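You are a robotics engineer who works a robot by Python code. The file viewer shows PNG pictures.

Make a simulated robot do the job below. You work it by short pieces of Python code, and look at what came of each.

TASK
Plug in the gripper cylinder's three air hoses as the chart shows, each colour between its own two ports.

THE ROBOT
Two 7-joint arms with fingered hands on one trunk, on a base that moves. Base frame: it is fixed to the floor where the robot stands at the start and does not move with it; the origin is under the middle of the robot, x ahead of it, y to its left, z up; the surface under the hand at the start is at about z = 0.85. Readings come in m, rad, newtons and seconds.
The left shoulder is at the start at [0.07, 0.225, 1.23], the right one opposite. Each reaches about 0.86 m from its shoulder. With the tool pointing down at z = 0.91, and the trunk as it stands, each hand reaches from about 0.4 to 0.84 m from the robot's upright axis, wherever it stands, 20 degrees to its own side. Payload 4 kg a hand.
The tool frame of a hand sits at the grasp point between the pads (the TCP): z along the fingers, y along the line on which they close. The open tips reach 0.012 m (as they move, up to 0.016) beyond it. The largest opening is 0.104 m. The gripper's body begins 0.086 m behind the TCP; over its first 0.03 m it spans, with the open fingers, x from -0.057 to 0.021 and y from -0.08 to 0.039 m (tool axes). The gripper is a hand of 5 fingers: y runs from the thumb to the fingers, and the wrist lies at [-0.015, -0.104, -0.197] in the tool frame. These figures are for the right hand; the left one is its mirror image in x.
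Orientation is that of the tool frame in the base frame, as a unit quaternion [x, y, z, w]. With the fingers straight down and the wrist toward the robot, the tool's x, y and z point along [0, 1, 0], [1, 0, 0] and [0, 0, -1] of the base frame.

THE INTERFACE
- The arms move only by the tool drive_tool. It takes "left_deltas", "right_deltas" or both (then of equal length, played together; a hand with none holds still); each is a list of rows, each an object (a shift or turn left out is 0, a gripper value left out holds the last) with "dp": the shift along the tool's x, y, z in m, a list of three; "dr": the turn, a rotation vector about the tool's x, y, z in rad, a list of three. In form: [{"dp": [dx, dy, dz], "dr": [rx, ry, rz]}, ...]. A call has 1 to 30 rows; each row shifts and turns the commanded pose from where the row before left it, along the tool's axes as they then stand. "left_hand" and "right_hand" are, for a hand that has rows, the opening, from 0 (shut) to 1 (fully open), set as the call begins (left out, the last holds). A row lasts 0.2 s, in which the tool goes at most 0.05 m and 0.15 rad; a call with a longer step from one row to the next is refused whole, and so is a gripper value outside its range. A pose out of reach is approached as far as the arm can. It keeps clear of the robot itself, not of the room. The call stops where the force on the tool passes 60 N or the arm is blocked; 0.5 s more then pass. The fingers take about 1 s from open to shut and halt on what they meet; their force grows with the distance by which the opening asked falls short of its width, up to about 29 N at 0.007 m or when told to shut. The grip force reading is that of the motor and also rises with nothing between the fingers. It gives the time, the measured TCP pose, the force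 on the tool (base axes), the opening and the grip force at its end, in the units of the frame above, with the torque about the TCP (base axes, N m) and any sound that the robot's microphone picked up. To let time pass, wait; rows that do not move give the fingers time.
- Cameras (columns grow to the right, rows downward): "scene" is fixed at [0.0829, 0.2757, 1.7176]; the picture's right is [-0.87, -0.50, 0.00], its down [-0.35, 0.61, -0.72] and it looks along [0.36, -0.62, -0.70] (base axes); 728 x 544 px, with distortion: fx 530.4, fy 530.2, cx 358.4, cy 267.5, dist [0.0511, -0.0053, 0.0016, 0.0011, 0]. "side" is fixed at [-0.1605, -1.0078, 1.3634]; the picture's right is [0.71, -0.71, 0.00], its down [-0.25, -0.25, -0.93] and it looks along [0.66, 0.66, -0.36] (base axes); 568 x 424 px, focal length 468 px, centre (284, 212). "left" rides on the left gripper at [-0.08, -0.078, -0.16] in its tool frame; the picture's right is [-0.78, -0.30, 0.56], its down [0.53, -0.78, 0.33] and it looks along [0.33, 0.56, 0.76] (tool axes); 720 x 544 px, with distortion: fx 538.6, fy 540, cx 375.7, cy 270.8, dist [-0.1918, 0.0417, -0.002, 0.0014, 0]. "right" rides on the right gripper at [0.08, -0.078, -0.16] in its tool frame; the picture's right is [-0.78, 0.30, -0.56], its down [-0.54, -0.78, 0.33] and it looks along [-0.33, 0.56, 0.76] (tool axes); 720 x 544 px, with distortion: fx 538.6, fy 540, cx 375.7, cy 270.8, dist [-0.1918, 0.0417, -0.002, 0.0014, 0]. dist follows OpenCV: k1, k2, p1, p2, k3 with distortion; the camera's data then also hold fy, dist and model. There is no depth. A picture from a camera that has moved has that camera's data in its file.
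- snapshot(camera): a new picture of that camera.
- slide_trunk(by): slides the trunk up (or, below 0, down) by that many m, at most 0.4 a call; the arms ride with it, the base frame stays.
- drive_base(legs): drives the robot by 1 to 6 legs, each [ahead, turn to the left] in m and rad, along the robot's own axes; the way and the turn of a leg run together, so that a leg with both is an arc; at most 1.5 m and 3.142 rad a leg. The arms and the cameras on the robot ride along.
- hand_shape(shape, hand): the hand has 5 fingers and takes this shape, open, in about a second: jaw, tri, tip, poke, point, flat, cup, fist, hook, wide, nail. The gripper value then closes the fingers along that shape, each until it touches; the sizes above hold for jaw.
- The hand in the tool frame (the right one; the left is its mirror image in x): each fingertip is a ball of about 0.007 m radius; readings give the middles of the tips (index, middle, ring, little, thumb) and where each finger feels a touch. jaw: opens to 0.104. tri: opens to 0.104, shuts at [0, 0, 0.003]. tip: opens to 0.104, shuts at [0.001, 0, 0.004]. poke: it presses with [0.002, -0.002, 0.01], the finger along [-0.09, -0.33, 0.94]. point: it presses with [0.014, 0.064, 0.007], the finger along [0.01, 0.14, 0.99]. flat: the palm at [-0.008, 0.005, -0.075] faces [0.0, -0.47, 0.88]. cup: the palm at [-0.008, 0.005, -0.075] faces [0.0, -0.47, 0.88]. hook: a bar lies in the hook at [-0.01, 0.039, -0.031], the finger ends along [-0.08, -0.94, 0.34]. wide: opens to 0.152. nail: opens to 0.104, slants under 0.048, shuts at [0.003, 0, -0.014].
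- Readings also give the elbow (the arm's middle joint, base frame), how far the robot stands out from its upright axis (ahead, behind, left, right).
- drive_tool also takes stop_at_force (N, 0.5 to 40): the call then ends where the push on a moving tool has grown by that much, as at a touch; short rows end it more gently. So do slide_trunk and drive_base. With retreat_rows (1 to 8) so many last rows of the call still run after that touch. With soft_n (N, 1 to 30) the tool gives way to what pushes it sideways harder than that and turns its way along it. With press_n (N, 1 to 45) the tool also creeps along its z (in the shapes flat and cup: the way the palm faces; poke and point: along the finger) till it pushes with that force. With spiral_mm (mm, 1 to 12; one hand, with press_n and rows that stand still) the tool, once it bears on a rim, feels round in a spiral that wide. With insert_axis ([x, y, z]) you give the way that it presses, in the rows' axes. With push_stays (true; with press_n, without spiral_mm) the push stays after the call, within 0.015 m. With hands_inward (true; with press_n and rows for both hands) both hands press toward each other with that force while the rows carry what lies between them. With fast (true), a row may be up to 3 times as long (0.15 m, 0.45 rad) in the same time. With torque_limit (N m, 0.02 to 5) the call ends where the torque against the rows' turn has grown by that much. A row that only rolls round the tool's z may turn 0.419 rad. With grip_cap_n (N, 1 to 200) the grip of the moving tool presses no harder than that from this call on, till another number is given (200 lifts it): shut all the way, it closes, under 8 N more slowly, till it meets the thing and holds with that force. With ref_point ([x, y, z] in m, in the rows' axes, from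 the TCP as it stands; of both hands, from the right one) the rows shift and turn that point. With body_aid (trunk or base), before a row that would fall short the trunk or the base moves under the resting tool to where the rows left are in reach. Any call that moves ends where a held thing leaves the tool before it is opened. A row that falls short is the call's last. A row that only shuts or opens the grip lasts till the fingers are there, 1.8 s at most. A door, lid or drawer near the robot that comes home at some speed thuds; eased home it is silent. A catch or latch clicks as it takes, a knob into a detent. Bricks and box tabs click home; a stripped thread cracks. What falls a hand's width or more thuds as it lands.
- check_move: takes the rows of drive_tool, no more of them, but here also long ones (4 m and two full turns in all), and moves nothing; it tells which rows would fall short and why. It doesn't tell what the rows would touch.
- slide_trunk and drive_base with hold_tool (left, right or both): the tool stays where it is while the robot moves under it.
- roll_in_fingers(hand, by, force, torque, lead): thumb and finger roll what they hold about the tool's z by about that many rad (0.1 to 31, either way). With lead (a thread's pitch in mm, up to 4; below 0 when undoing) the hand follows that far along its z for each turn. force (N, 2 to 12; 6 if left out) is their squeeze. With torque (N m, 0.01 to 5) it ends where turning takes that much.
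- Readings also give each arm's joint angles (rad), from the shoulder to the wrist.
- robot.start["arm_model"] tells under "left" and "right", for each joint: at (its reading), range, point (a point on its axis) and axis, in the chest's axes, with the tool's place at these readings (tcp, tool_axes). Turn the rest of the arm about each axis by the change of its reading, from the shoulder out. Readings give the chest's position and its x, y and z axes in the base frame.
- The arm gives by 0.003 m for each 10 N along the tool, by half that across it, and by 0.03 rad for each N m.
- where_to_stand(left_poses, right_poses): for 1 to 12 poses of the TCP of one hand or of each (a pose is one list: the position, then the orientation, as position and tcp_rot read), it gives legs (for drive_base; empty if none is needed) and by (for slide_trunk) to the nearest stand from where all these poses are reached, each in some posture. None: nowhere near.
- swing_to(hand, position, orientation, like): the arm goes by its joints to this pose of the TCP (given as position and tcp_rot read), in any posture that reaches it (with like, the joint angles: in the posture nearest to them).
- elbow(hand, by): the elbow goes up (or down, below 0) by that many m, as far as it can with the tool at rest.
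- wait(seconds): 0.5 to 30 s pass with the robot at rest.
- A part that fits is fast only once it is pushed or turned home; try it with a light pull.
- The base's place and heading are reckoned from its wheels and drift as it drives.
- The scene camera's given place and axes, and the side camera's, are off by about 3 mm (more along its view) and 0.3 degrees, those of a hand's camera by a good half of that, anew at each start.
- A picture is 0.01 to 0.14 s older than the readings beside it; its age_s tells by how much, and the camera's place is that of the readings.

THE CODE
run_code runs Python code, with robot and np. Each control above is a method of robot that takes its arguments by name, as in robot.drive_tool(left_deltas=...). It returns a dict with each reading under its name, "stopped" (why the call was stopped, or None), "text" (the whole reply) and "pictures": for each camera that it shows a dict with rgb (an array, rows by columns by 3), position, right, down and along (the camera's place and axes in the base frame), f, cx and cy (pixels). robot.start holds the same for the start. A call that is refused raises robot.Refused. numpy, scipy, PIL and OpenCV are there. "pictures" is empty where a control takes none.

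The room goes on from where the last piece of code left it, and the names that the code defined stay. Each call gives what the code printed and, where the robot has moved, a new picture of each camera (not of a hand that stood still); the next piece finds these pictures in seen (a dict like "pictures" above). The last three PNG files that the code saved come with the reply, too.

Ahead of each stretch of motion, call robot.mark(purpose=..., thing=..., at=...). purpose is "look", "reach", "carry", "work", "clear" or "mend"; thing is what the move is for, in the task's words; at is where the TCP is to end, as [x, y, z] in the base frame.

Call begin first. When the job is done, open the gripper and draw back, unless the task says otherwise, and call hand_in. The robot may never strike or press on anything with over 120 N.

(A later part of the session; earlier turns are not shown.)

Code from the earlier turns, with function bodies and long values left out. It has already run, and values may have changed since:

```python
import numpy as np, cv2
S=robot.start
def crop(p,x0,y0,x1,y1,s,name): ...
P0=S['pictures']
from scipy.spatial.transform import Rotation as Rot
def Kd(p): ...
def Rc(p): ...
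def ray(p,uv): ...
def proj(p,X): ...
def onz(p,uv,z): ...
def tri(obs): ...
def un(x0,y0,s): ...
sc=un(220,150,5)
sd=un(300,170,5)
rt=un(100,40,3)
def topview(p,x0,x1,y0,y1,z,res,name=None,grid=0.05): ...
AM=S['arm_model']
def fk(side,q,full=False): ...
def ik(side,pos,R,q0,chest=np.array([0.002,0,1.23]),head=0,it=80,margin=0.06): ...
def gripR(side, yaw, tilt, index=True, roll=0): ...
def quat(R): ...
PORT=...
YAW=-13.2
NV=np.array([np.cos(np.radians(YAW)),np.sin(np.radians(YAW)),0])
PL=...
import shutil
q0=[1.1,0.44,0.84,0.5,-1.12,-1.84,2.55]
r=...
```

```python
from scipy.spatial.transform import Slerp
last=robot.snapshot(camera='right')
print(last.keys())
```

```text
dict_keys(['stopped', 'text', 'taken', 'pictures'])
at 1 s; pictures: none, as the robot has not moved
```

```python
ST=dict(S)
def upd(r):
    for k,v in r.items():
        if k not in('pictures',): ST[k]=v
    return r
def pose(side='right'):
    return np.array(ST[side+'_position'],float),Rot.from_quat(ST[side+'_tcp_rot']).as_matrix()
print(ST['right_position'],ST['right_tcp_rot'])
def path(wps,start=None,vp=0.03,vr=0.12,smooth=True,ease=True):
    p0,R0=start if start is not None else pose()
    ps=[np.array(p0,float)]+[np.array(w[0],float) for w in wps];Rs=[R0]+[w[1] for w in wps]
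    dp=[];dq=[]
    for i in range(len(wps)):
        rv=Rot.from_matrix(Rs[i].T@Rs[i+1]).as_rotvec()
        n=max(2,int(np.ceil(20*max(np.linalg.norm(ps[i+1]-ps[i])/vp,np.linalg.norm(rv)/vr))))
        for k in range(n):
            dp.append(ps[i]+(ps[i+1]-ps[i])*k/n);dq.append(Rot.from_matrix(Rs[i]@Rot.from_rotvec(rv*k/n).as_matrix()).as_quat())
    dp.append(ps[-1]);dq.append(Rot.from_matrix(Rs[-1]).as_quat())
    dp=np.array(dp);dq=np.array(dq)
    for i in range(1,len(dq)):
        if dq[i]@dq[i-1]<0:dq[i]*=-1
    N=len(dp)-1
    if smooth and len(wps)>1:
        h=min(25,N//3);ker=np.hanning(2*h+1);ker/=ker.sum()
        def sm(a):
            b=np.vstack([2*a[0]-a[h:0:-1],a,2*a[-1]-a[-2:-h-2:-1]])
            return np.stack([np.convolve(b[:,j],ker,'valid') for j in range(a.shape[1])],1)
        dp=sm(dp);dq=sm(dq)
    n=max(1,int(np.ceil(N/20)))
    w=np.ones(n)
    if ease and n>=3: w=np.r_[0.5,np.ones(n-1),0.5]
    s=np.cumsum(w)/w.sum()*N
    out=[]
    for t in s:
        p=np.array([np.interp(t,np.arange(N+1),dp[:,j]) for j in range(3)]);q=np.array([np.interp(t,np.arange(N+1),dq[:,j]) for j in range(4)])
        out.append((p,Rot.from_quat(q).as_matrix()))
    return out
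def rows_of(poses,start=None):
    p,R=start if start is not None else pose();rows=[]
    for p1,R1 in poses:
        rows.append({'dp':[float(x) for x in R.T@(p1-p)],'dr':[float(x) for x in Rot.from_matrix(R.T@R1).as_rotvec()]});p,R=p1,R1
    return rows
LV=np.array([-NV[1],NV[0],0]);O=np.array([0.6586,-0.3304,0])
def pf(X): X=np.atleast_2d(X)-O; return np.stack([X@NV,X@LV,X[:,2]],1)
print(pf(np.array([[0.595,-0.05,0],[0.565,-0.195,0],[0.414,-0.355,0],[0.388,-0.667,0],[0.41,-0.51,0],[0.35,-0.6,0],[0.3,-0.25,0]]+list(PORT.values()))))
BOX={'reg':([0,-.026,0],[.055,.026,.99]),'knob':([.01,-.017,0],[.045,.017,1.013]),'valve':([0,-.2,0],[.047,-.075,.948]),'sol':([.006,-.153,0],[.04,-.121,.977]),'cyl':([0,-.412,0],[.065,-.25,.947]),'board':([.122,-.47,0],[.14,.04,1.31]),'jaw':([-.127,.108,0],[-.06,.26,.995]),'card':([0,.055,0],[.14,.5,1.1]),'table':([-.38,-.44,0],[.14,.55,.859])}
HS=[([0,-.02,.004],.007),([0,.02,.004],.007),([0,-.035,-.025],.01),([.003,-.045,-.06],.016),([.003,-.04,-.1],.02),([.008,.035,-.03],.01),([.012,.03,-.08],.012),([-.015,.03,-.035],.011),([-.033,.028,-.04],.011),([-.048,.022,-.052],.01),([-.045,-.068,-.1],.012),([.01,-.068,-.1],.012),([-.045,-.01,-.09],.013),([.08,-.078,-.16],.028),([-.015,-.071,-.153],.042),([-.015,-.104,-.197],.052)]
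def clear(p,R,skip=()):
    X=pf(np.array([p+R@np.array(c) for c,r in HS]));rad=np.array([r for c,r in HS]);res={}
    for k,(a,b) in BOX.items():
        if k in skip: continue
        d=np.linalg.norm(np.maximum(0,np.maximum(np.array(a)-X,X-np.array(b))),axis=1)-rad
        res[k]=(round(float(d.min()),3),int(d.argmin()))
    return sorted(res.items(),key=lambda kv:kv[1][0])[:3]
Rg=gripR('right',-96,28,True,12)
pg=np.array([0.528,-0.645,0.872])
print(clear(pg,Rg))
for k,v in PORT.items(): print(k,clear(np.array(v)-0.016*NV,gripR('right',YAW,28)))
W=[([0.45,-0.51,1.10],gripR('right',35,15)),([0.47,-0.55,1.0],gripR('right',-20,28)),([0.515,-0.635,0.93],Rg),(pg,Rg)]
ps=path(W,vp=0.04,vr=0.14);print(len(ps))
print(robot.check_move(right_deltas=rows_of(ps))['text'])
q=np.array(ST['right_joint angles'])
for p,R in ps:
    r=ik('right',p,R,q,chest=np.array([0.002,0,1.16]),it=30);q=r[0]
    print(p.round(3),q.round(2),'%.3f %.3f'%r[1:3],r[3].round(2),clear(p,R)[0])
```

```text
[0.3832, -0.4756, 1.2445] [0.707, 0.707, 0.0, 0.0]
[[-0.1259  0.2585  0.    ]
 [-0.122   0.1104  0.    ]
 [-0.2325 -0.0798  0.    ]
 [-0.1866 -0.3895  0.    ]
 [-0.201  -0.2316  0.    ]
 [-0.2389 -0.3329  0.    ]
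 [-0.3675 -0.0036  0.    ]
 [ 0.      0.      0.908 ]
 [ 0.0001 -0.0967  0.908 ]
 [ 0.0007 -0.1383  0.908 ]
 [-0.0001 -0.1799  0.908 ]
 [-0.0001 -0.2673  0.908 ]
 [ 0.0002 -0.3947  0.908 ]]
[('table', (-0.002, 1)), ('cyl', (0.004, 10)), ('valve', (0.034, 10))]
AIR [('card', (-0.008, 13)), ('reg', (0.007, 0)), ('jaw', (0.013, 14))]
P [('valve', (0.007, 0)), ('sol', (0.013, 1)), ('reg', (0.033, 3))]
A [('valve', (0.006, 0)), ('sol', (0.013, 0)), ('table', (0.038, 0))]
B [('valve', (0.007, 0)), ('sol', (0.014, 0)), ('cyl', (0.032, 5))]
GRIP [('cyl', (0.007, 1)), ('valve', (0.033, 2)), ('table', (0.038, 0))]
OPEN [('cyl', (0.007, 0)), ('table', (0.038, 0)), ('board', (0.114, 13))]
27
right hand would fall short: row 27 (row 27: joint 4 at its end (1 is at the shoulder); short by 0.01 m and 0.0 rad; the last pose is in reach with the trunk moved by -0.05 m; with body_aid the robot looks for a place from which the rows are in reach)
right fingertips at the last pose, as now bent (base frame): [[0.472, -0.641, 0.858], [0.528, -0.617, 0.905], [0.534, -0.6, 0.905], [0.537, -0.588, 0.905], [0.586, -0.652, 0.882]]
[ 0.388 -0.478  1.235] [ 0.17  1.65  0.69  1.79  1.66 -1.76  0.33] 0.000 0.000 [ 0.08 -0.55  1.2 ] ('board', (0.308, 8))
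[ 0.397 -0.483  1.215] [ 0.21  1.6   0.64  1.84  1.56 -1.76  0.46] 0.000 0.000 [ 0.08 -0.55  1.18] ('board', (0.298, 5))
[ 0.406 -0.487  1.195] [ 0.18  1.54  0.65  1.89  1.46 -1.76  0.59] 0.000 0.000 [ 0.09 -0.55  1.16] ('board', (0.288, 5))
[ 0.415 -0.492  1.175] [ 0.09  1.5   0.69  1.93  1.37 -1.76  0.72] 0.000 0.000 [ 0.09 -0.55  1.15] ('sol', (0.27, 1))
[ 0.424 -0.497  1.155] [-0.01  1.47  0.73  1.96  1.29 -1.74  0.86] 0.000 0.000 [ 0.09 -0.55  1.14] ('sol', (0.251, 1))
[ 0.434 -0.502  1.136] [-0.1   1.46  0.76  1.99  1.22 -1.71  1.  ] 0.000 0.000 [ 0.08 -0.55  1.14] ('sol', (0.233, 1))
[ 0.443 -0.506  1.116] [-0.17  1.46  0.75  2.    1.15 -1.69  1.16] 0.000 0.000 [ 0.08 -0.55  1.13] ('sol', (0.216, 1))
[ 0.45  -0.511  1.098] [-0.22  1.46  0.72  2.02  1.09 -1.67  1.32] 0.000 0.000 [ 0.08 -0.55  1.13] ('cyl', (0.201, 1))
[ 0.453 -0.517  1.083] [-0.25  1.46  0.69  2.05  1.01 -1.68  1.47] 0.000 0.000 [ 0.08 -0.55  1.13] ('cyl', (0.189, 1))
[ 0.456 -0.522  1.07 ] [-0.27  1.47  0.64  2.06  0.95 -1.69  1.64] 0.000 0.000 [ 0.08 -0.55  1.13] ('cyl', (0.178, 1))
[ 0.459 -0.528  1.056] [-0.27  1.49  0.57  2.07  0.89 -1.69  1.82] 0.000 0.000 [ 0.08 -0.55  1.14] ('cyl', (0.168, 1))
[ 0.462 -0.533  1.042] [-0.25  1.54  0.46  2.07  0.87 -1.7   2.01] 0.000 0.000 [ 0.09 -0.55  1.15] ('cyl', (0.159, 1))
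[ 0.464 -0.539  1.028] [-0.22  1.64  0.3   2.05  0.89 -1.66  2.23] 0.000 0.000 [ 0.1  -0.55  1.18] ('cyl', (0.151, 1))
[ 0.467 -0.544  1.014] [-0.28  1.78  0.22  2.02  0.96 -1.59  2.48] 0.000 0.000 [ 0.11 -0.55  1.23] ('cyl', (0.143, 1))
[ 0.47  -0.55   1.002] [-0.42  1.87  0.26  1.98  1.01 -1.57  2.67] 0.000 0.000 [ 0.13 -0.54  1.25] ('cyl', (0.132, 0))
[ 0.474 -0.558  0.993] [-0.54  1.94  0.32  1.91  1.08 -1.57  2.8 ] 0.000 0.000 [ 0.15 -0.53  1.26] ('cyl', (0.121, 0))
[ 0.479 -0.567  0.986] [-0.63  2.    0.35  1.83  1.16 -1.57  2.92] 0.000 0.000 [ 0.17 -0.52  1.27] ('cyl', (0.11, 0))
[ 0.483 -0.575  0.979] [-0.77  2.01  0.49  1.73  1.2  -1.62  2.94] 0.002 0.046 [ 0.19 -0.52  1.25] ('cyl', (0.1, 0))
[ 0.488 -0.584  0.972] [-0.9   2.02  0.61  1.63  1.23 -1.67  2.94] 0.004 0.113 [ 0.2  -0.52  1.24] ('cyl', (0.09, 0))
[ 0.493 -0.593  0.965] [-0.97  2.06  0.64  1.52  1.31 -1.67  2.94] 0.007 0.185 [ 0.22 -0.51  1.24] ('cyl', (0.081, 0))
[ 0.497 -0.601  0.958] [-0.95  2.18  0.49  1.41  1.49 -1.58  2.94] 0.010 0.257 [ 0.24 -0.49  1.26] ('cyl', (0.072, 0))
[ 0.502 -0.61   0.951] [-0.92  2.51 -0.05  1.28  2.07 -1.24  2.94] 0.020 0.192 [ 0.29 -0.42  1.3 ] ('cyl', (0.063, 0))
[ 0.506 -0.619  0.944] [-1.01  2.51 -0.14  1.14  2.31 -1.23  2.94] 0.054 0.159 [ 0.31 -0.42  1.28] ('cyl', (0.053, 2))
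[ 0.511 -0.627  0.936] [-1.09  2.51 -0.16  0.98  2.45 -1.31  2.94] 0.054 0.145 [ 0.31 -0.42  1.26] ('cyl', (0.043, 2))
[ 0.516 -0.635  0.922] [-1.09  2.51 -0.14  0.82  2.53 -1.37  2.94] 0.043 0.156 [ 0.32 -0.42  1.26] ('cyl', (0.031, 2))
[ 0.524 -0.642  0.89 ] [-1.09  2.51 -0.12  0.73  2.56 -1.36  2.94] 0.090 0.224 [ 0.32 -0.42  1.26] ('cyl', (0.015, 3))
[ 0.528 -0.645  0.872] [-1.09  2.51 -0.11  0.7   2.57 -1.35  2.94] 0.117 0.264 [ 0.32 -0.42  1.26] ('table', (-0.002, 1))
at 1 s; pictures: scene, side
```

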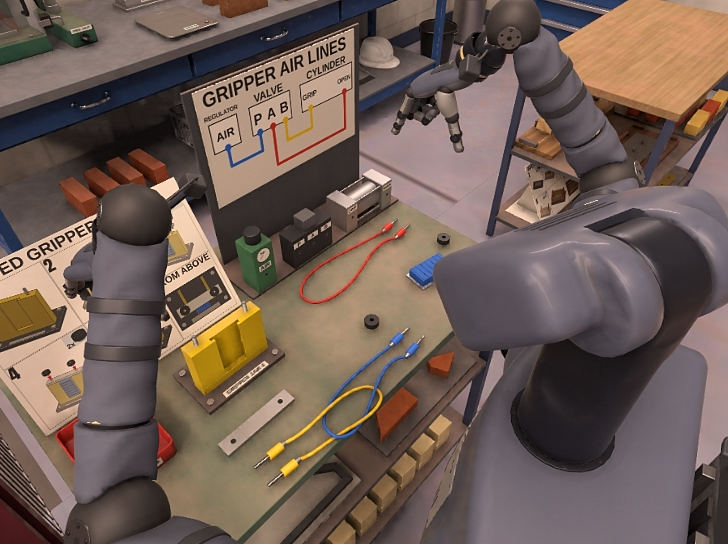

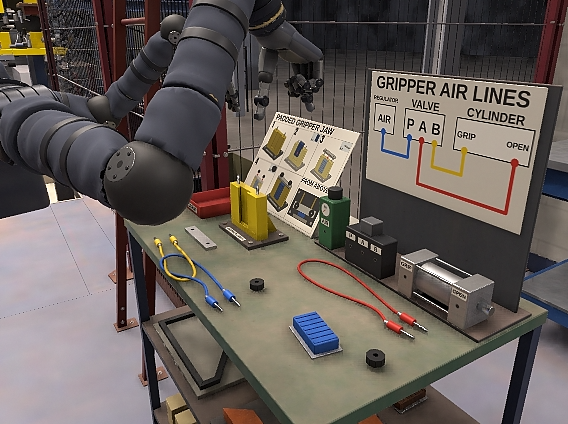

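```python
LOG=[]
def show(r):
    print('stopped',r['stopped'],'t',r.get('t'))
    for k in ['right_position','right_tcp_rot','right_contact_force','right_torque','right_opening','right_gripper_force','right_joint angles','right_elbow','chest position']:
        print(' ',k,r.get(k))
    print('  tips',r['right_fingertips'][0],r['right_fingertips'][4])
    for l in r['text'].split('\n'):
        if not l.startswith(('left_','right_position','right_tcp','right_contact','right_torque','right_open','right_gripper','right_shape','right_fingertips','right_joint','right_elbow','chest','trunk','robot x','stands','t:')): print('  >',l)
def go(wps,hand=None,vp=0.03,vr=0.12,check=True,quiet=False,smooth=True,**kw):
    ps=path(wps,vp=vp,vr=vr,smooth=smooth);rows=rows_of(ps)
    assert len(rows)<=30,len(rows)
    if check:
        c=robot.check_move(right_deltas=rows)['text']
        if 'short' in c and 'would fall short' in c: print(c);raise RuntimeError('short')
    if hand is not None: kw['right_hand']=hand
    r=upd(robot.drive_tool(right_deltas=rows,**kw));LOG.append(r)
    if not quiet: show(r)
    return r
robot.mark(purpose='reach',thing='red air hose',at=[0.528,-0.645,0.872])
r=upd(robot.slide_trunk(by=-0.07));show(r)
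Rg=gripR('right',-96,25,True,12)
W=[([0.46,-0.50,1.07],gripR('right',30,15)),([0.485,-0.53,1.0],gripR('right',-25,26,True,3)),([0.52,-0.63,0.925],Rg),(pg,Rg)]
print(robot.check_move(right_deltas=rows_of(path(W,vp=0.04,vr=0.14)))['text'])
r=go(W[:2],hand=0.26,vp=0.04,vr=0.14)
V1=r['pictures']
```

```text
stopped None t 2.3
  right_position [0.3841, -0.4745, 1.1746]
  right_tcp_rot [0.707, 0.707, 0.0, 0.0]
  right_contact_force [0.2, 0.4, 0.0]
  right_torque [-0.01, 0.0, 0.0]
  right_opening 0.1041
  right_gripper_force 0.1
  right_joint angles [0.091, 1.45, 0.773, 1.927, 1.55, -1.808, 0.279]
  right_elbow [0.0894, -0.5573, 1.1373]
  chest position [0.0, -0.0006, 1.1616]
  tips [0.0002, 0.0573, 0.0023] [-0.0001, -0.0597, 0.002]
right hand would fall short: row 22, 23, 24, 25 (row 22: joint 6, 7 at its end (1 is at the shoulder); short by 0.012 m and 0.122 rad; another posture of the arm reaches the last pose; with body_aid the robot looks for a place from which the rows are in reach)
right fingertips at the last pose, as now bent (base frame): [[0.471, -0.64, 0.858], [0.526, -0.617, 0.91], [0.53, -0.6, 0.911], [0.533, -0.587, 0.912], [0.586, -0.652, 0.882]]
stopped None t 5.9
  right_position [0.4859, -0.5302, 0.9986]
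  right_tcp_rot [0.949, -0.219, 0.225, 0.024]
  right_contact_force [-0.5, 0.1, 0.2]
  right_torque [0.0, -0.01, 0.0]
  right_opening 0.0265
  right_gripper_force 0.1
  right_joint angles [-0.586, 1.993, 0.403, 1.897, 1.178, -1.569, 2.773]
  right_elbow [0.1662, -0.5179, 1.268]
  chest position [0.0005, 0.0002, 1.1582]
  tips [0.0002, 0.0198, 0.0038] [-0.0001, -0.0213, 0.0033]
  > right joints allow a turn about the tool's z of: [0.349, -3.316]
at 6 s; pictures: scene, right, left, side
```

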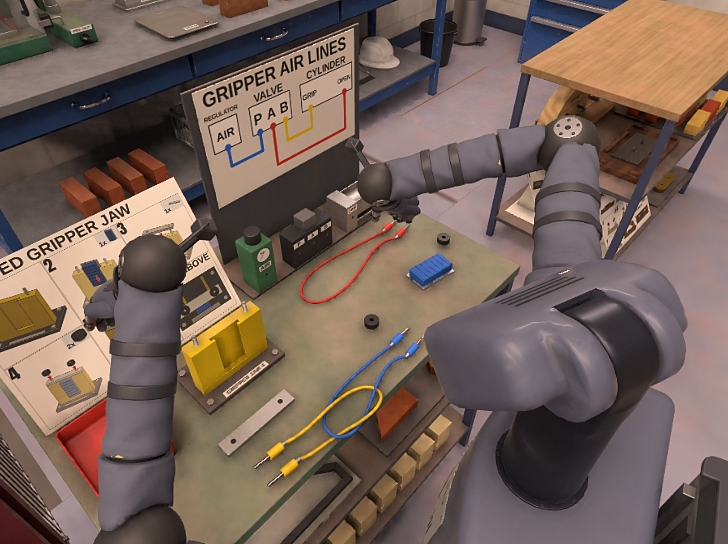

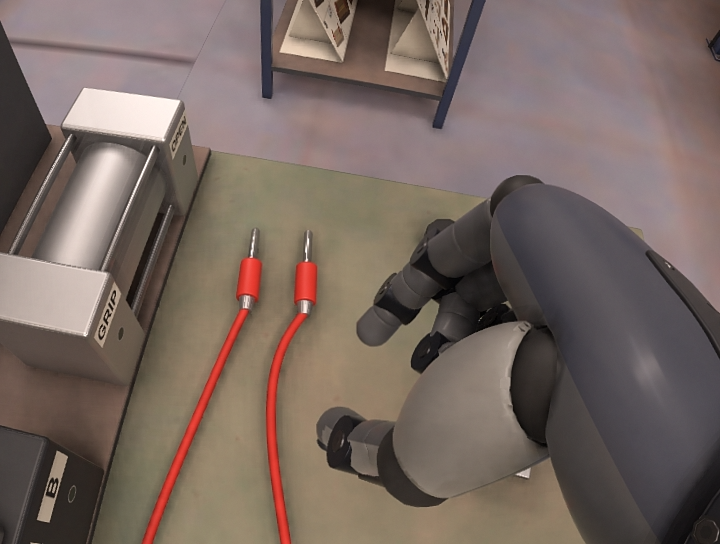

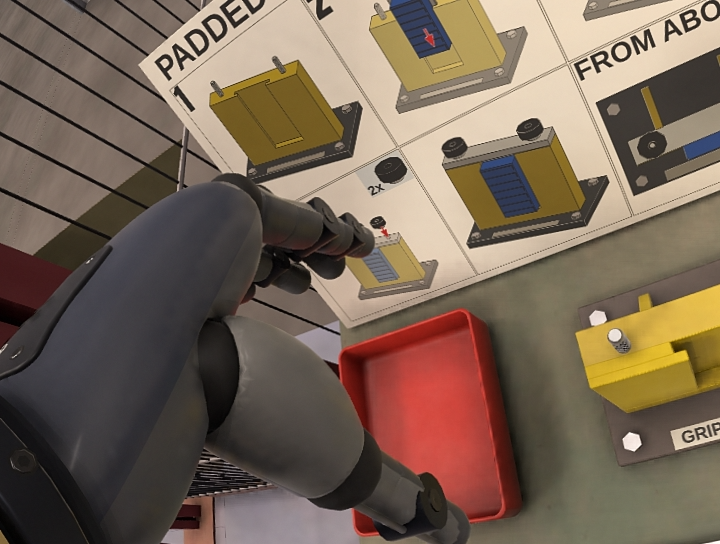

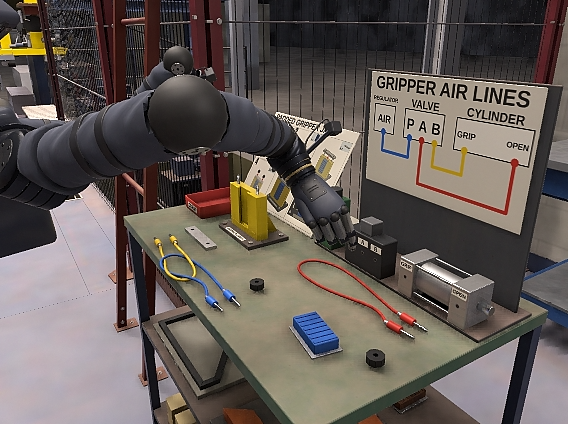

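```python
crop(V1['right'],200,200,360,340,7,'a.png')
crop(V1['right'],20,100,240,540,3,'b.png')
W=[([0.52,-0.63,0.925],Rg),(pg,Rg)]
print(robot.check_move(right_deltas=rows_of(path(W,vp=0.03,vr=0.12)))['text'])
CH=np.array(ST['chest position'])
qa=np.array(ST['right_joint angles'])
for q0 in [[1.25,0.35,1.15,0.5,-1.55,-1.65,2.65],[1.1,0.7,0,0.6,0,-1.8,2.9],[0.9,0.9,-0.5,0.6,0.6,-1.8,2.9],[1.3,1,-1.8,0.8,1.7,-1.7,-2.5]]:
    r=ik('right',[0.515,-0.63,0.93],Rg,q0,chest=CH);print(r[0].round(2),r[1:3],r[3].round(2))
    if r[1]<1e-3:
        for s in np.linspace(0,1,9):
            p,R=fk('right',qa+(r[0]-qa)*s);print('    ',(p+CH).round(3),R[:,2].round(2),clear(p+CH,R)[0])
```

```text
Traceback (most recent call last):
  File "code13", line 2, in <module>
    crop(V1['right'],200,200,360,340,7,'a.png')
         ~~^^^^^^^^^
KeyError: 'right'
at 6 s; pictures: none, as the robot has not moved
```

```python
print(V1.keys(),seen.keys())
V1=dict(seen)
crop(V1['right'],200,200,360,340,7,'a.png')
crop(V1['right'],20,100,240,540,3,'b.png')
W=[([0.52,-0.63,0.925],Rg),(pg,Rg)]
print(robot.check_move(right_deltas=rows_of(path(W,vp=0.03,vr=0.12)))['text'])
CH=np.array(ST['chest position'])
qa=np.array(ST['right_joint angles'])
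for q0 in [[1.25,0.35,1.15,0.5,-1.55,-1.65,2.65],[1.1,0.7,0,0.6,0,-1.8,2.9],[0.9,0.9,-0.5,0.6,0.6,-1.8,2.9],[1.3,1,-1.8,0.8,1.7,-1.7,-2.5]]:
    r=ik('right',[0.515,-0.63,0.93],Rg,q0,chest=CH);print(r[0].round(2),r[1:3],r[3].round(2))
    if r[1]<1e-3:
        for s in np.linspace(0,1,9):
            p,R=fk('right',qa+(r[0]-qa)*s);print('    ',(p+CH).round(3),R[:,2].round(2),clear(p+CH,R)[0])
```

```text
dict_keys([]) dict_keys(['scene', 'right', 'left', 'side'])
right hand would fall short: row 6, 7, 8, 9, 10, 11, 12, 13 (row 6: joint 1, 7 at its end (1 is at the shoulder); short by 0.011 m and 0.122 rad; another posture of the arm reaches the last pose; with body_aid the robot looks for a place from which the rows are in reach)
right fingertips at the last pose, as now bent (base frame): [[0.508, -0.645, 0.865], [0.526, -0.617, 0.911], [0.53, -0.599, 0.913], [0.532, -0.587, 0.914], [0.549, -0.649, 0.875]]
[ 1.38  0.2   1.28  0.75 -1.79 -1.7   2.47] (np.float64(3.3306690738754696e-16), np.float64(1.2075664826532982e-15)) [ 0.39 -0.31  1.1 ]
     [ 0.485 -0.53   1.   ] [ 0.42 -0.14 -0.9 ] ('valve', (0.121, 0))
     [ 0.511 -0.643  1.148] [ 0.74 -0.35 -0.57] ('board', (0.178, 0))
     [ 0.436 -0.764  1.249] [ 0.76 -0.6  -0.24] ('board', (0.219, 0))
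     [ 0.317 -0.862  1.249] [ 0.55 -0.83 -0.1 ] ('board', (0.331, 2))
     [ 0.228 -0.909  1.155] [ 0.29 -0.93 -0.21] ('table', (0.294, 9))
     [ 0.215 -0.895  1.023] [ 0.12 -0.88 -0.46] ('table', (0.191, 9))
     [ 0.28  -0.83   0.919] [ 0.08 -0.71 -0.7 ] ('table', (0.075, 9))
     [ 0.392 -0.735  0.885] [ 0.09 -0.53 -0.84] ('table', (0.014, 1))
     [ 0.515 -0.63   0.93 ] [ 0.14 -0.44 -0.89] ('cyl', (0.035, 2))
[ 1.34  0.21  1.17  0.75 -1.67 -1.75  2.46] (np.float64(1.6653345369377348e-16), np.float64(2.8956150807853554e-16)) [ 0.38 -0.31  1.09]
     [ 0.485 -0.53   1.   ] [ 0.42 -0.14 -0.9 ] ('valve', (0.121, 0))
     [ 0.509 -0.642  1.138] [ 0.73 -0.34 -0.6 ] ('board', (0.18, 0))
     [ 0.441 -0.761  1.23 ] [ 0.75 -0.59 -0.29] ('board', (0.216, 0))
     [ 0.332 -0.856  1.23 ] [ 0.57 -0.81 -0.16] ('board', (0.315, 0))
     [ 0.251 -0.902  1.144] [ 0.33 -0.91 -0.25] ('table', (0.28, 9))
     [ 0.238 -0.889  1.023] [ 0.17 -0.86 -0.47] ('table', (0.184, 9))
     [ 0.296 -0.827  0.925] [ 0.11 -0.71 -0.7 ] ('table', (0.075, 9))
     [ 0.4   -0.735  0.89 ] [ 0.11 -0.54 -0.84] ('table', (0.017, 1))
     [ 0.515 -0.63   0.93 ] [ 0.14 -0.44 -0.89] ('cyl', (0.035, 2))
[ 1.17  0.34  0.67  0.75 -1.12 -1.95  2.5 ] (np.float64(0.002931365914372969), np.float64(0.01310445240650173)) [ 0.36 -0.35  1.05]
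[ 1.65  0.89 -1.94  0.75  1.45 -1.84 -2.94] (np.float64(0.003715340965843027), np.float64(0.09696578151178598)) [ 0.29 -0.47  1.17]
at 6 s; pictures: scene, side, a.png, b.png
```

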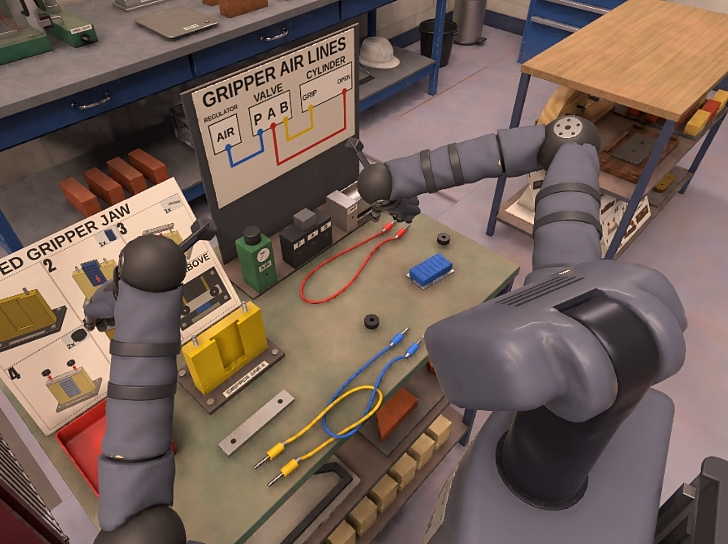

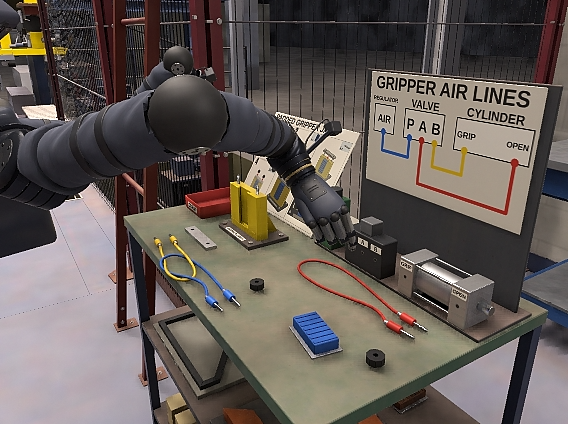

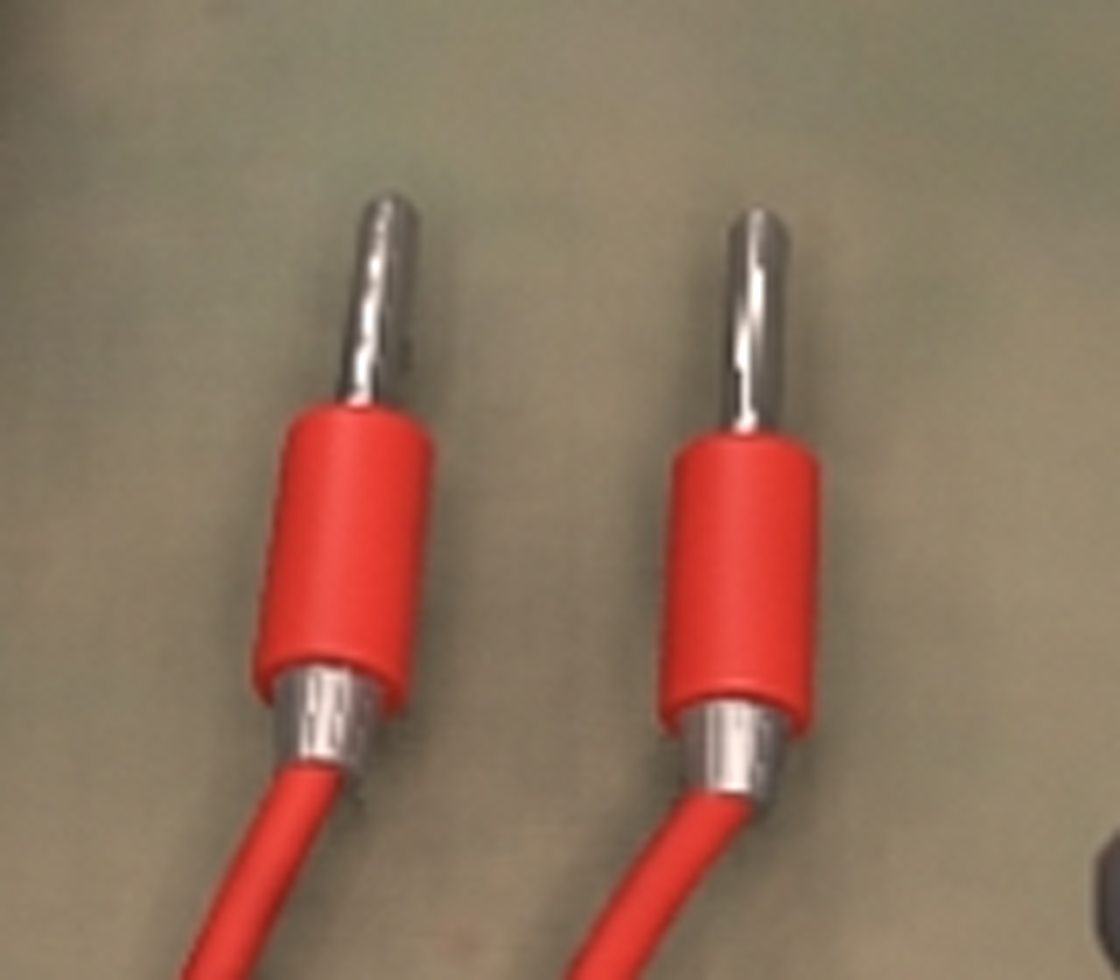

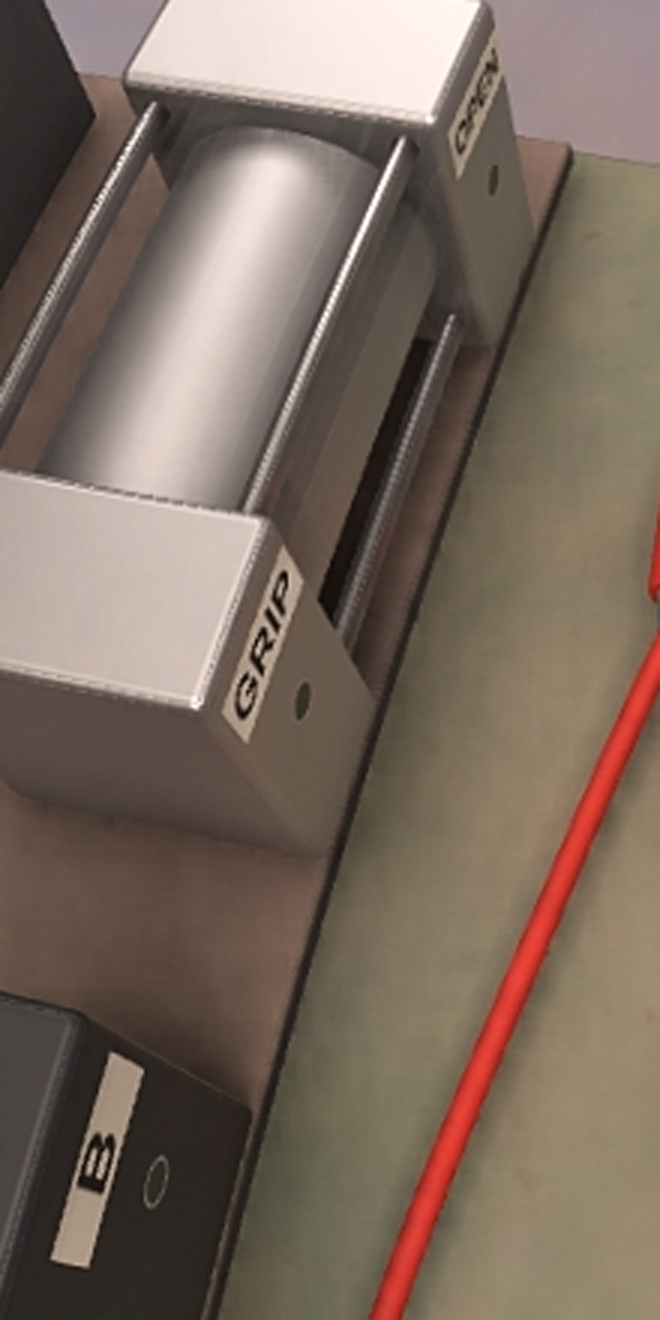

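```python
RG=np.array(AM['right']['range'])
def selfmotion(p,R,q,chest,step=0.05,n=200):
    out=[]
    for sg in (1,-1):
        qq=np.array(q,float);prev=None;seq=[]
        for k in range(n):
            for it in range(4):
                pp,Rm,pts,axs=fk('right',qq,True)
                e=np.r_[p-chest-pp,Rot.from_matrix(R@Rm.T).as_rotvec()]
                J=np.vstack([np.cross(axs,pp-pts).T,axs.T]);qq=qq+np.linalg.pinv(J)@e
            if (qq<RG[:,0]).any() or (qq>RG[:,1]).any(): break
            seq.append((qq.copy(),pts[3]+chest))
            nv=np.linalg.svd(J)[2][-1]
            if prev is None: nv=nv*sg*np.sign(nv[0])
            elif nv@prev<0: nv=-nv
            prev=nv;qq=qq+step*nv
        out=seq[::-1] if sg==1 else out+seq[1:]
    return out
p,R=pose()
for q,e in selfmotion(p,R,qa,CH,0.15): print(q.round(2),e.round(3))
a1=un(200,200,7);b1=un(20,100,3)
for k,o in {'R1tip':[(P0['right'],rt(805,1115)),(V1['right'],a1(392,194)),(P0['side'],sd(638,805))],'R2tip':[(P0['right'],rt(768,1197)),(V1['right'],a1(761,207)),(P0['side'],sd(573,840))],
 'R1b':[(P0['right'],rt(686,1023)),(V1['right'],a1(315,772)),(P0['side'],sd(490,716))],'R2b':[(P0['right'],rt(639,1108)),(V1['right'],a1(727,802)),(P0['side'],sd(424,758))],
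 'B':[(P0['right'],rt(561,644)),(V1['right'],b1(156,1182)),(P0['side'],sd(376,448))],'GRIP':[(P0['right'],rt(728,809)),(V1['right'],b1(303,700)),(P0['side'],sd(525,533))],'OPEN':[(P0['scene'],sc(836,221)),(V1['right'],b1(493,179)),(P0['side'],sd(788,681))]}.items():
    print(k,*tri(o),tri(o[:2]))
```

```text
[-0.48  2.53 -0.13  1.89  1.53 -1.    2.9 ] [ 0.212 -0.415  1.389]
[-0.47  2.45 -0.07  1.89  1.48 -1.09  2.9 ] [ 0.202 -0.436  1.376]
[-0.46  2.36 -0.01  1.89  1.42 -1.18  2.88] [ 0.193 -0.456  1.36 ]
[-0.47  2.28  0.06  1.89  1.37 -1.26  2.87] [ 0.185 -0.474  1.343]
[-0.48  2.2   0.14  1.89  1.32 -1.35  2.85] [ 0.178 -0.49   1.324]
[-0.5   2.12  0.22  1.89  1.27 -1.43  2.82] [ 0.173 -0.503  1.304]
[-0.54  2.05  0.31  1.89  1.22 -1.5   2.8 ] [ 0.168 -0.514  1.285]
[-0.59  1.99  0.4   1.89  1.18 -1.56  2.77] [ 0.165 -0.522  1.267]
[-0.66  1.94  0.51  1.89  1.14 -1.62  2.75] [ 0.163 -0.528  1.25 ]
[-0.73  1.9   0.61  1.89  1.1  -1.66  2.73] [ 0.161 -0.533  1.236]
[-0.81  1.87  0.72  1.89  1.07 -1.7   2.71] [ 0.16  -0.536  1.223]
[-0.9   1.85  0.83  1.89  1.04 -1.73  2.69] [ 0.16  -0.538  1.213]
[-0.99  1.83  0.94  1.89  1.02 -1.76  2.67] [ 0.159 -0.54   1.203]
[-1.08  1.81  1.05  1.89  1.   -1.79  2.66] [ 0.159 -0.541  1.195]
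R1tip [ 0.5266 -0.6865  0.8623] [array([-1.2, -1.7]), array([ 2.3, -1.9]), array([0.6, 0.2])] (array([ 0.5289, -0.693 ,  0.8524]), [array([-0.9, -0. ]), array([-0.5, -1.4])])
R2tip [ 0.4895 -0.6822  0.8638] [array([-1. , -1.9]), array([ 2.9, -1.3]), array([0.7, 0.3])] (array([ 0.4909, -0.6886,  0.854 ]), [array([-0.6, -0. ]), array([-0.3, -1. ])])
R1b [ 0.5337 -0.6214  0.8668] [array([-2.2, -2.4]), array([ 4.2, -2.7]), array([1.2, 0.1])] (array([ 0.5375, -0.6285,  0.8533]), [array([-1.8, -0.4]), array([-0.6, -3.2])])
R2b [ 0.4962 -0.6175  0.8639] [array([-2.1, -2.5]), array([ 4.5, -2.2]), array([1.3, 0.1])] (array([ 0.4986, -0.624 ,  0.8515]), [array([-1.7, -0.5]), array([-0.4, -2.9])])
B [ 0.6184 -0.506   0.9095] [array([-0.1, -1.5]), array([4.4, 0.1]), array([ 0.6, -0. ])] (array([ 0.6248, -0.5086,  0.8973]), [array([-0.6, -0.7]), array([ 0.8, -1.9])])
GRIP [ 0.5993 -0.5904  0.9079] [array([-0.7, -1.8]), array([ 3.3, -1.8]), array([0.4, 0.1])] (array([ 0.6055, -0.5965,  0.8942]), [array([-0.8, -0.2]), array([-0.3, -1.6])])
OPEN [ 0.5713 -0.7137  0.9055] [array([-1.3,  0. ]), array([ 3.1, -3.4]), array([-0.5,  0.6])] (array([ 0.573 , -0.7194,  0.8993]), [array([-0.9,  0.6]), array([ 2.3, -3.5])])
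at 6 s; pictures: none, as the robot has not moved
```

```python
def family(p,R,chest,seeds):
    for q0 in seeds:
        r=ik('right',p,R,q0,chest=chest)
        if r[1]<1e-3 and r[2]<1e-2:
            sm=selfmotion(np.array(p),R,r[0],chest,0.1,60)
            if sm: print('   ',sm[0][0].round(2),sm[0][1].round(2),'->',sm[-1][0].round(2),sm[-1][1].round(2))
seeds=[[1.1,-0.1,1.2,1.2,-1.4,-1.5,2.3],[1.3,1,-1.8,1.8,1.7,-1.7,-2.1],[0.6,0.8,0,1.5,0,-1.7,2.8]]
for ch in [CH,CH+[0,0,0.07],CH+[0,0,0.17]]:
  print('chest',ch)
  for k in ['B1','B2','Y1']:
    print(k);family(PL[k][0],gripR('right',PL[k][1],25),ch,seeds)
  for k in ['AIR','A','OPEN']:
    print(k);family(np.array(PORT[k])-0.016*NV,gripR('right',YAW,25),ch,seeds)
```

```text
chest [0.0005 0.0002 1.1582]
B1
    [ 1.97  0.74 -2.52  1.87  2.08 -1.54 -2.06] [ 0.31 -0.44  1.24] -> [ 1.37  0.98 -1.69  1.87  1.78 -1.99 -1.89] [ 0.27 -0.49  1.12]
B2
    [ 2.01  0.77 -2.56  2.02  2.06 -1.48 -1.98] [ 0.3  -0.45  1.25] -> [ 1.28  1.03 -1.6   2.02  1.77 -2.   -1.8 ] [ 0.25 -0.5   1.1 ]
Y1
    [ 1.95  0.21 -2.41  2.35  0.52 -1.2   3.  ] [ 0.38 -0.28  1.26] -> [-0.16 -0.38 -0.4   2.35 -0.41 -1.51  0.51] [ 0.04 -0.09  0.86]
    [ 1.94  0.23 -2.4   2.35  0.52 -1.21  2.98] [ 0.38 -0.29  1.26] -> [-0.17 -0.4  -0.39  2.35 -0.41 -1.5   0.49] [ 0.04 -0.09  0.86]
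AIR
    [ 0.8  -0.38  0.43  1.44 -1.22 -1.52  1.44] [ 0.3  -0.11  0.96] -> [ 0.78  0.24 -0.37  1.44 -0.37 -2.    1.91] [ 0.31 -0.29  0.94]
    [ 0.8  -0.38  0.43  1.44 -1.22 -1.52  1.44] [ 0.3  -0.11  0.96] -> [ 0.78  0.24 -0.37  1.44 -0.37 -2.    1.91] [ 0.31 -0.29  0.94]
A
    [ 1.01 -0.39  0.98  1.52 -1.31 -1.15  1.08] [ 0.34 -0.11  1.  ] -> [ 2.    0.77 -2.51  1.52  1.19 -1.28  2.79] [ 0.3  -0.44  1.25]
    [ 2.02  0.75 -2.55  1.52  1.21 -1.26  2.79] [ 0.3  -0.44  1.25] -> [ 1.03 -0.4   1.    1.52 -1.33 -1.13  1.07] [ 0.34 -0.11  1.01]
OPEN
    [ 1.91  0.36  2.36  1.18 -2.82 -0.23  1.22] [ 0.36 -0.35  1.25] -> [ 2.02  1.16 -2.56  1.18  1.12 -0.95  2.24] [ 0.21 -0.52  1.21]
    [ 2.02  1.16 -2.56  1.18  1.12 -0.95  2.24] [ 0.21 -0.52  1.21] -> [ 1.91  0.36  2.36  1.18 -2.82 -0.23  1.22] [ 0.36 -0.35  1.25]
chest [0.0005 0.0002 1.2282]
B1
    [ 1.78  0.68 -2.52  1.76  2.02 -1.42 -2.08] [ 0.33 -0.42  1.27] -> [ 1.06  0.92 -1.49  1.76  1.57 -1.99 -1.95] [ 0.26 -0.48  1.13]
B2
    [ 1.78  0.74 -2.51  1.91  1.95 -1.39 -1.97] [ 0.32 -0.44  1.27] -> [ 0.96  0.97 -1.41  1.91  1.55 -2.   -1.87] [ 0.24 -0.49  1.11]
Y1
    [ 1.71  0.21 -2.45  2.22  0.34 -1.26  3.  ] [ 0.39 -0.28  1.26] -> [-0.29 -0.36 -0.33  2.22 -0.35 -1.24  0.5 ] [ 0.   -0.1   0.93]
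    [ 1.71  0.21 -2.45  2.22  0.34 -1.26  2.99] [ 0.39 -0.28  1.26] -> [-0.29 -0.36 -0.33  2.22 -0.35 -1.24  0.5 ] [ 0.   -0.1   0.93]
AIR
    [ 0.7  -0.37  0.44  1.35 -1.19 -1.41  1.57] [ 0.29 -0.11  1.  ] -> [ 1.77  0.41 -2.45  1.36  1.3  -1.31  2.99] [ 0.38 -0.34  1.27]
    [ 1.77  0.41 -2.44  1.36  1.3  -1.31  2.99] [ 0.37 -0.34  1.27] -> [ 0.7  -0.37  0.45  1.35 -1.19 -1.41  1.57] [ 0.29 -0.11  1.  ]
A
    [ 0.95 -0.4   1.08  1.44 -1.32 -1.    1.17] [ 0.33 -0.11  1.05] -> [ 1.83  0.71 -2.53  1.45  1.14 -1.19  2.89] [ 0.32 -0.43  1.28]
    [ 1.82  0.73 -2.5   1.45  1.13 -1.2   2.88] [ 0.32 -0.43  1.28] -> [ 0.92 -0.38  1.03  1.44 -1.29 -1.03  1.17] [ 0.33 -0.12  1.05]
OPEN
    [ 1.74  0.39  2.42  1.09 -2.82 -0.17  1.3 ] [ 0.37 -0.36  1.26] -> [ 1.8   1.09 -2.55  1.09  1.12 -0.81  2.37] [ 0.23 -0.51  1.25]
    [ 1.78  1.1  -2.5   1.09  1.1  -0.83  2.36] [ 0.23 -0.51  1.25] -> [ 1.73  0.39  2.41  1.09 -2.79 -0.17  1.28] [ 0.37 -0.36  1.26]
chest [0.0005 0.0002 1.3282]
B1
    [ 1.51  0.58 -2.51  1.53  1.97 -1.29 -2.13] [ 0.35 -0.39  1.3 ] -> [ 0.69  0.77 -1.19  1.53  1.24 -1.99 -2.11] [ 0.23 -0.44  1.14]
B2
    [ 1.54  0.59 -2.56  1.68  1.93 -1.21 -2.04] [ 0.35 -0.4   1.3 ] -> [ 0.62  0.83 -1.19  1.68  1.24 -1.98 -2.03] [ 0.21 -0.46  1.14]
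Y1
    [ 1.41  0.21 -2.48  1.97  0.14 -1.24  2.98] [ 0.39 -0.28  1.26] -> [-0.37 -0.4  -0.18  1.97 -0.26 -0.89  0.41] [-0.02 -0.09  1.04]
    [ 1.4   0.23 -2.47  1.97  0.14 -1.25  2.96] [ 0.39 -0.29  1.26] -> [-0.36 -0.36 -0.2   1.97 -0.27 -0.9   0.46] [-0.02 -0.1   1.03]
AIR
    [ 0.68 -0.39  0.63  1.14 -1.32 -1.15  1.75] [ 0.28 -0.11  1.1 ] -> [ 1.45  0.41 -2.25  1.14  1.08 -1.31  2.99] [ 0.38 -0.34  1.28]
    [ 1.44  0.41 -2.23  1.14  1.07 -1.32  2.99] [ 0.37 -0.34  1.28] -> [ 0.68 -0.4   0.65  1.14 -1.33 -1.14  1.75] [ 0.28 -0.11  1.1 ]
A
    [ 1.47 -0.26  2.27  1.24 -2.81 -0.25  1.97] [ 0.39 -0.16  1.28] -> [ 1.59  0.6  -2.56  1.24  1.12 -1.04  2.99] [ 0.35 -0.4   1.32]
    [ 1.56  0.62 -2.5   1.24  1.08 -1.07  2.98] [ 0.35 -0.41  1.31] -> [ 1.46 -0.26  2.26  1.24 -2.8  -0.26  1.96] [ 0.39 -0.16  1.28]
OPEN
    [ 1.42  0.42  2.46  0.82 -2.81 -0.18  1.48] [ 0.36 -0.37  1.27] -> [ 1.45  0.92 -2.55  0.82  1.23 -0.6   2.49] [ 0.28 -0.48  1.29]
    [ 1.44  0.92 -2.53  0.82  1.22 -0.61  2.49] [ 0.27 -0.48  1.28] -> [ 1.42  0.43  2.47  0.82 -2.83 -0.18  1.49] [ 0.36 -0.37  1.27]
at 6 s; pictures: none, as the robot has not moved
```

```python
seedsF=[[1.5,0.9,-1.7,0.8,-1.9,1.8,0.2],[1.5,0.8,-2.0,1.6,-1.8,1.5,0.0]]
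for ch in [CH,CH+[0,0,0.07]]:
  print('chest',ch)
  print('R1');family(pg,Rg,ch,seedsF[:1]);print('R1pre');family([0.51,-0.62,0.94],Rg,ch,seedsF[:1])
  print('R2');family(PL['R2'][0],gripR('right',-96,25,True,6),ch,seedsF[:1])
  for k in ['B1','Y1','Y2']:
    print(k);family(PL[k][0],gripR('right',PL[k][1],25),ch,seedsF[1:])
  for k in ['AIR','A','OPEN']:
    print(k);family(np.array(PORT[k])-0.016*NV,gripR('right',YAW,25),ch,seedsF[1:])
```

```text
chest [0.0005 0.0002 1.1582]
R1
    [ 1.57  0.67 -2.52  0.39 -1.14  1.61 -0.07] [ 0.34 -0.42  1.14] -> [ 1.21  0.67 -0.62  0.39 -2.83  1.88 -0.19] [ 0.33 -0.42  1.08]
R1pre
    [ 1.91  0.81 -2.55  0.84 -1.27  1.68  0.14] [ 0.3  -0.46  1.22] -> [ 1.48  0.94 -1.49  0.84 -1.99  2.    0.12] [ 0.28 -0.48  1.14]
R2
    [ 1.66  0.75 -2.54  0.63 -1.21  1.64  0.01] [ 0.32 -0.44  1.16] -> [ 1.16  0.82 -0.98  0.63 -2.44  2.   -0.08] [ 0.29 -0.46  1.08]
B1
    [ 2.    0.71 -2.56  1.87 -1.03  1.51  1.06] [ 0.31 -0.43  1.25] -> [ 1.36  0.98 -1.67  1.87 -1.36  1.99  1.25] [ 0.27 -0.49  1.11]
Y1
    [ 2.1   0.01 -2.56  2.35 -2.64  1.07  0.12] [ 0.36 -0.22  1.31] -> [ 0.98  0.59 -1.48  2.35 -2.85  1.63 -1.08] [ 0.31 -0.39  1.  ]
Y2
    [ 2.2  -0.24 -2.56  2.42 -2.59  1.08  0.4 ] [ 0.34 -0.13  1.33] -> [ 1.12  0.51 -1.68  2.42 -2.85  1.74 -0.85] [ 0.34 -0.37  1.03]
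AIR
    [ 1.97  0.39 -2.54  1.44 -1.69  1.31 -0.2 ] [ 0.36 -0.34  1.26] -> [ 1.08  0.57 -1.02  1.44 -2.78  2.   -0.73] [ 0.33 -0.39  1.03]
A
    [ 2.01  0.75 -2.54  1.52 -1.93  1.27 -0.35] [ 0.3  -0.44  1.25] -> [ 0.88  0.82 -0.75  1.52 -2.83  1.86 -0.94] [ 0.26 -0.46  1.02]
OPEN
    [ 2.    1.17 -2.51  1.18 -2.04  0.97 -0.91] [ 0.2  -0.52  1.2 ] -> [ 0.61  1.   -0.18  1.18 -2.86  1.4  -1.46] [ 0.19 -0.5   1.02]
chest [0.0005 0.0002 1.2282]
R1
R1pre
    [ 1.74  0.78 -2.53  0.77 -1.23  1.56  0.15] [ 0.31 -0.45  1.25] -> [ 1.11  0.84 -0.89  0.78 -2.43  2.    0.03] [ 0.28 -0.46  1.14]
R2
    [ 1.41  0.65 -2.56  0.36 -1.06  1.57 -0.07] [ 0.33 -0.41  1.17] -> [ 1.07  0.65 -0.59  0.36 -2.84  1.83 -0.18] [ 0.31 -0.41  1.11]
B1
    [ 1.78  0.69 -2.51  1.76 -1.13  1.43  1.07] [ 0.33 -0.42  1.27] -> [ 1.05  0.92 -1.47  1.76 -1.57  1.99  1.19] [ 0.26 -0.48  1.12]
Y1
Y2
AIR
    [ 1.81  0.37 -2.53  1.35 -1.77  1.26 -0.13] [ 0.38 -0.33  1.29] -> [ 0.98  0.54 -1.06  1.35 -2.83  1.87 -0.66] [ 0.32 -0.38  1.07]
A
    [ 1.84  0.71 -2.54  1.44 -1.99  1.18 -0.25] [ 0.32 -0.43  1.28] -> [ 0.79  0.79 -0.81  1.44 -2.86  1.72 -0.85] [ 0.25 -0.45  1.07]
OPEN
    [ 1.79  1.09 -2.55  1.09 -2.02  0.81 -0.77] [ 0.23 -0.51  1.25] -> [ 0.56  1.   -0.33  1.09 -2.82  1.24 -1.32] [ 0.19 -0.5   1.08]
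at 6 s; pictures: none, as the robot has not moved
```

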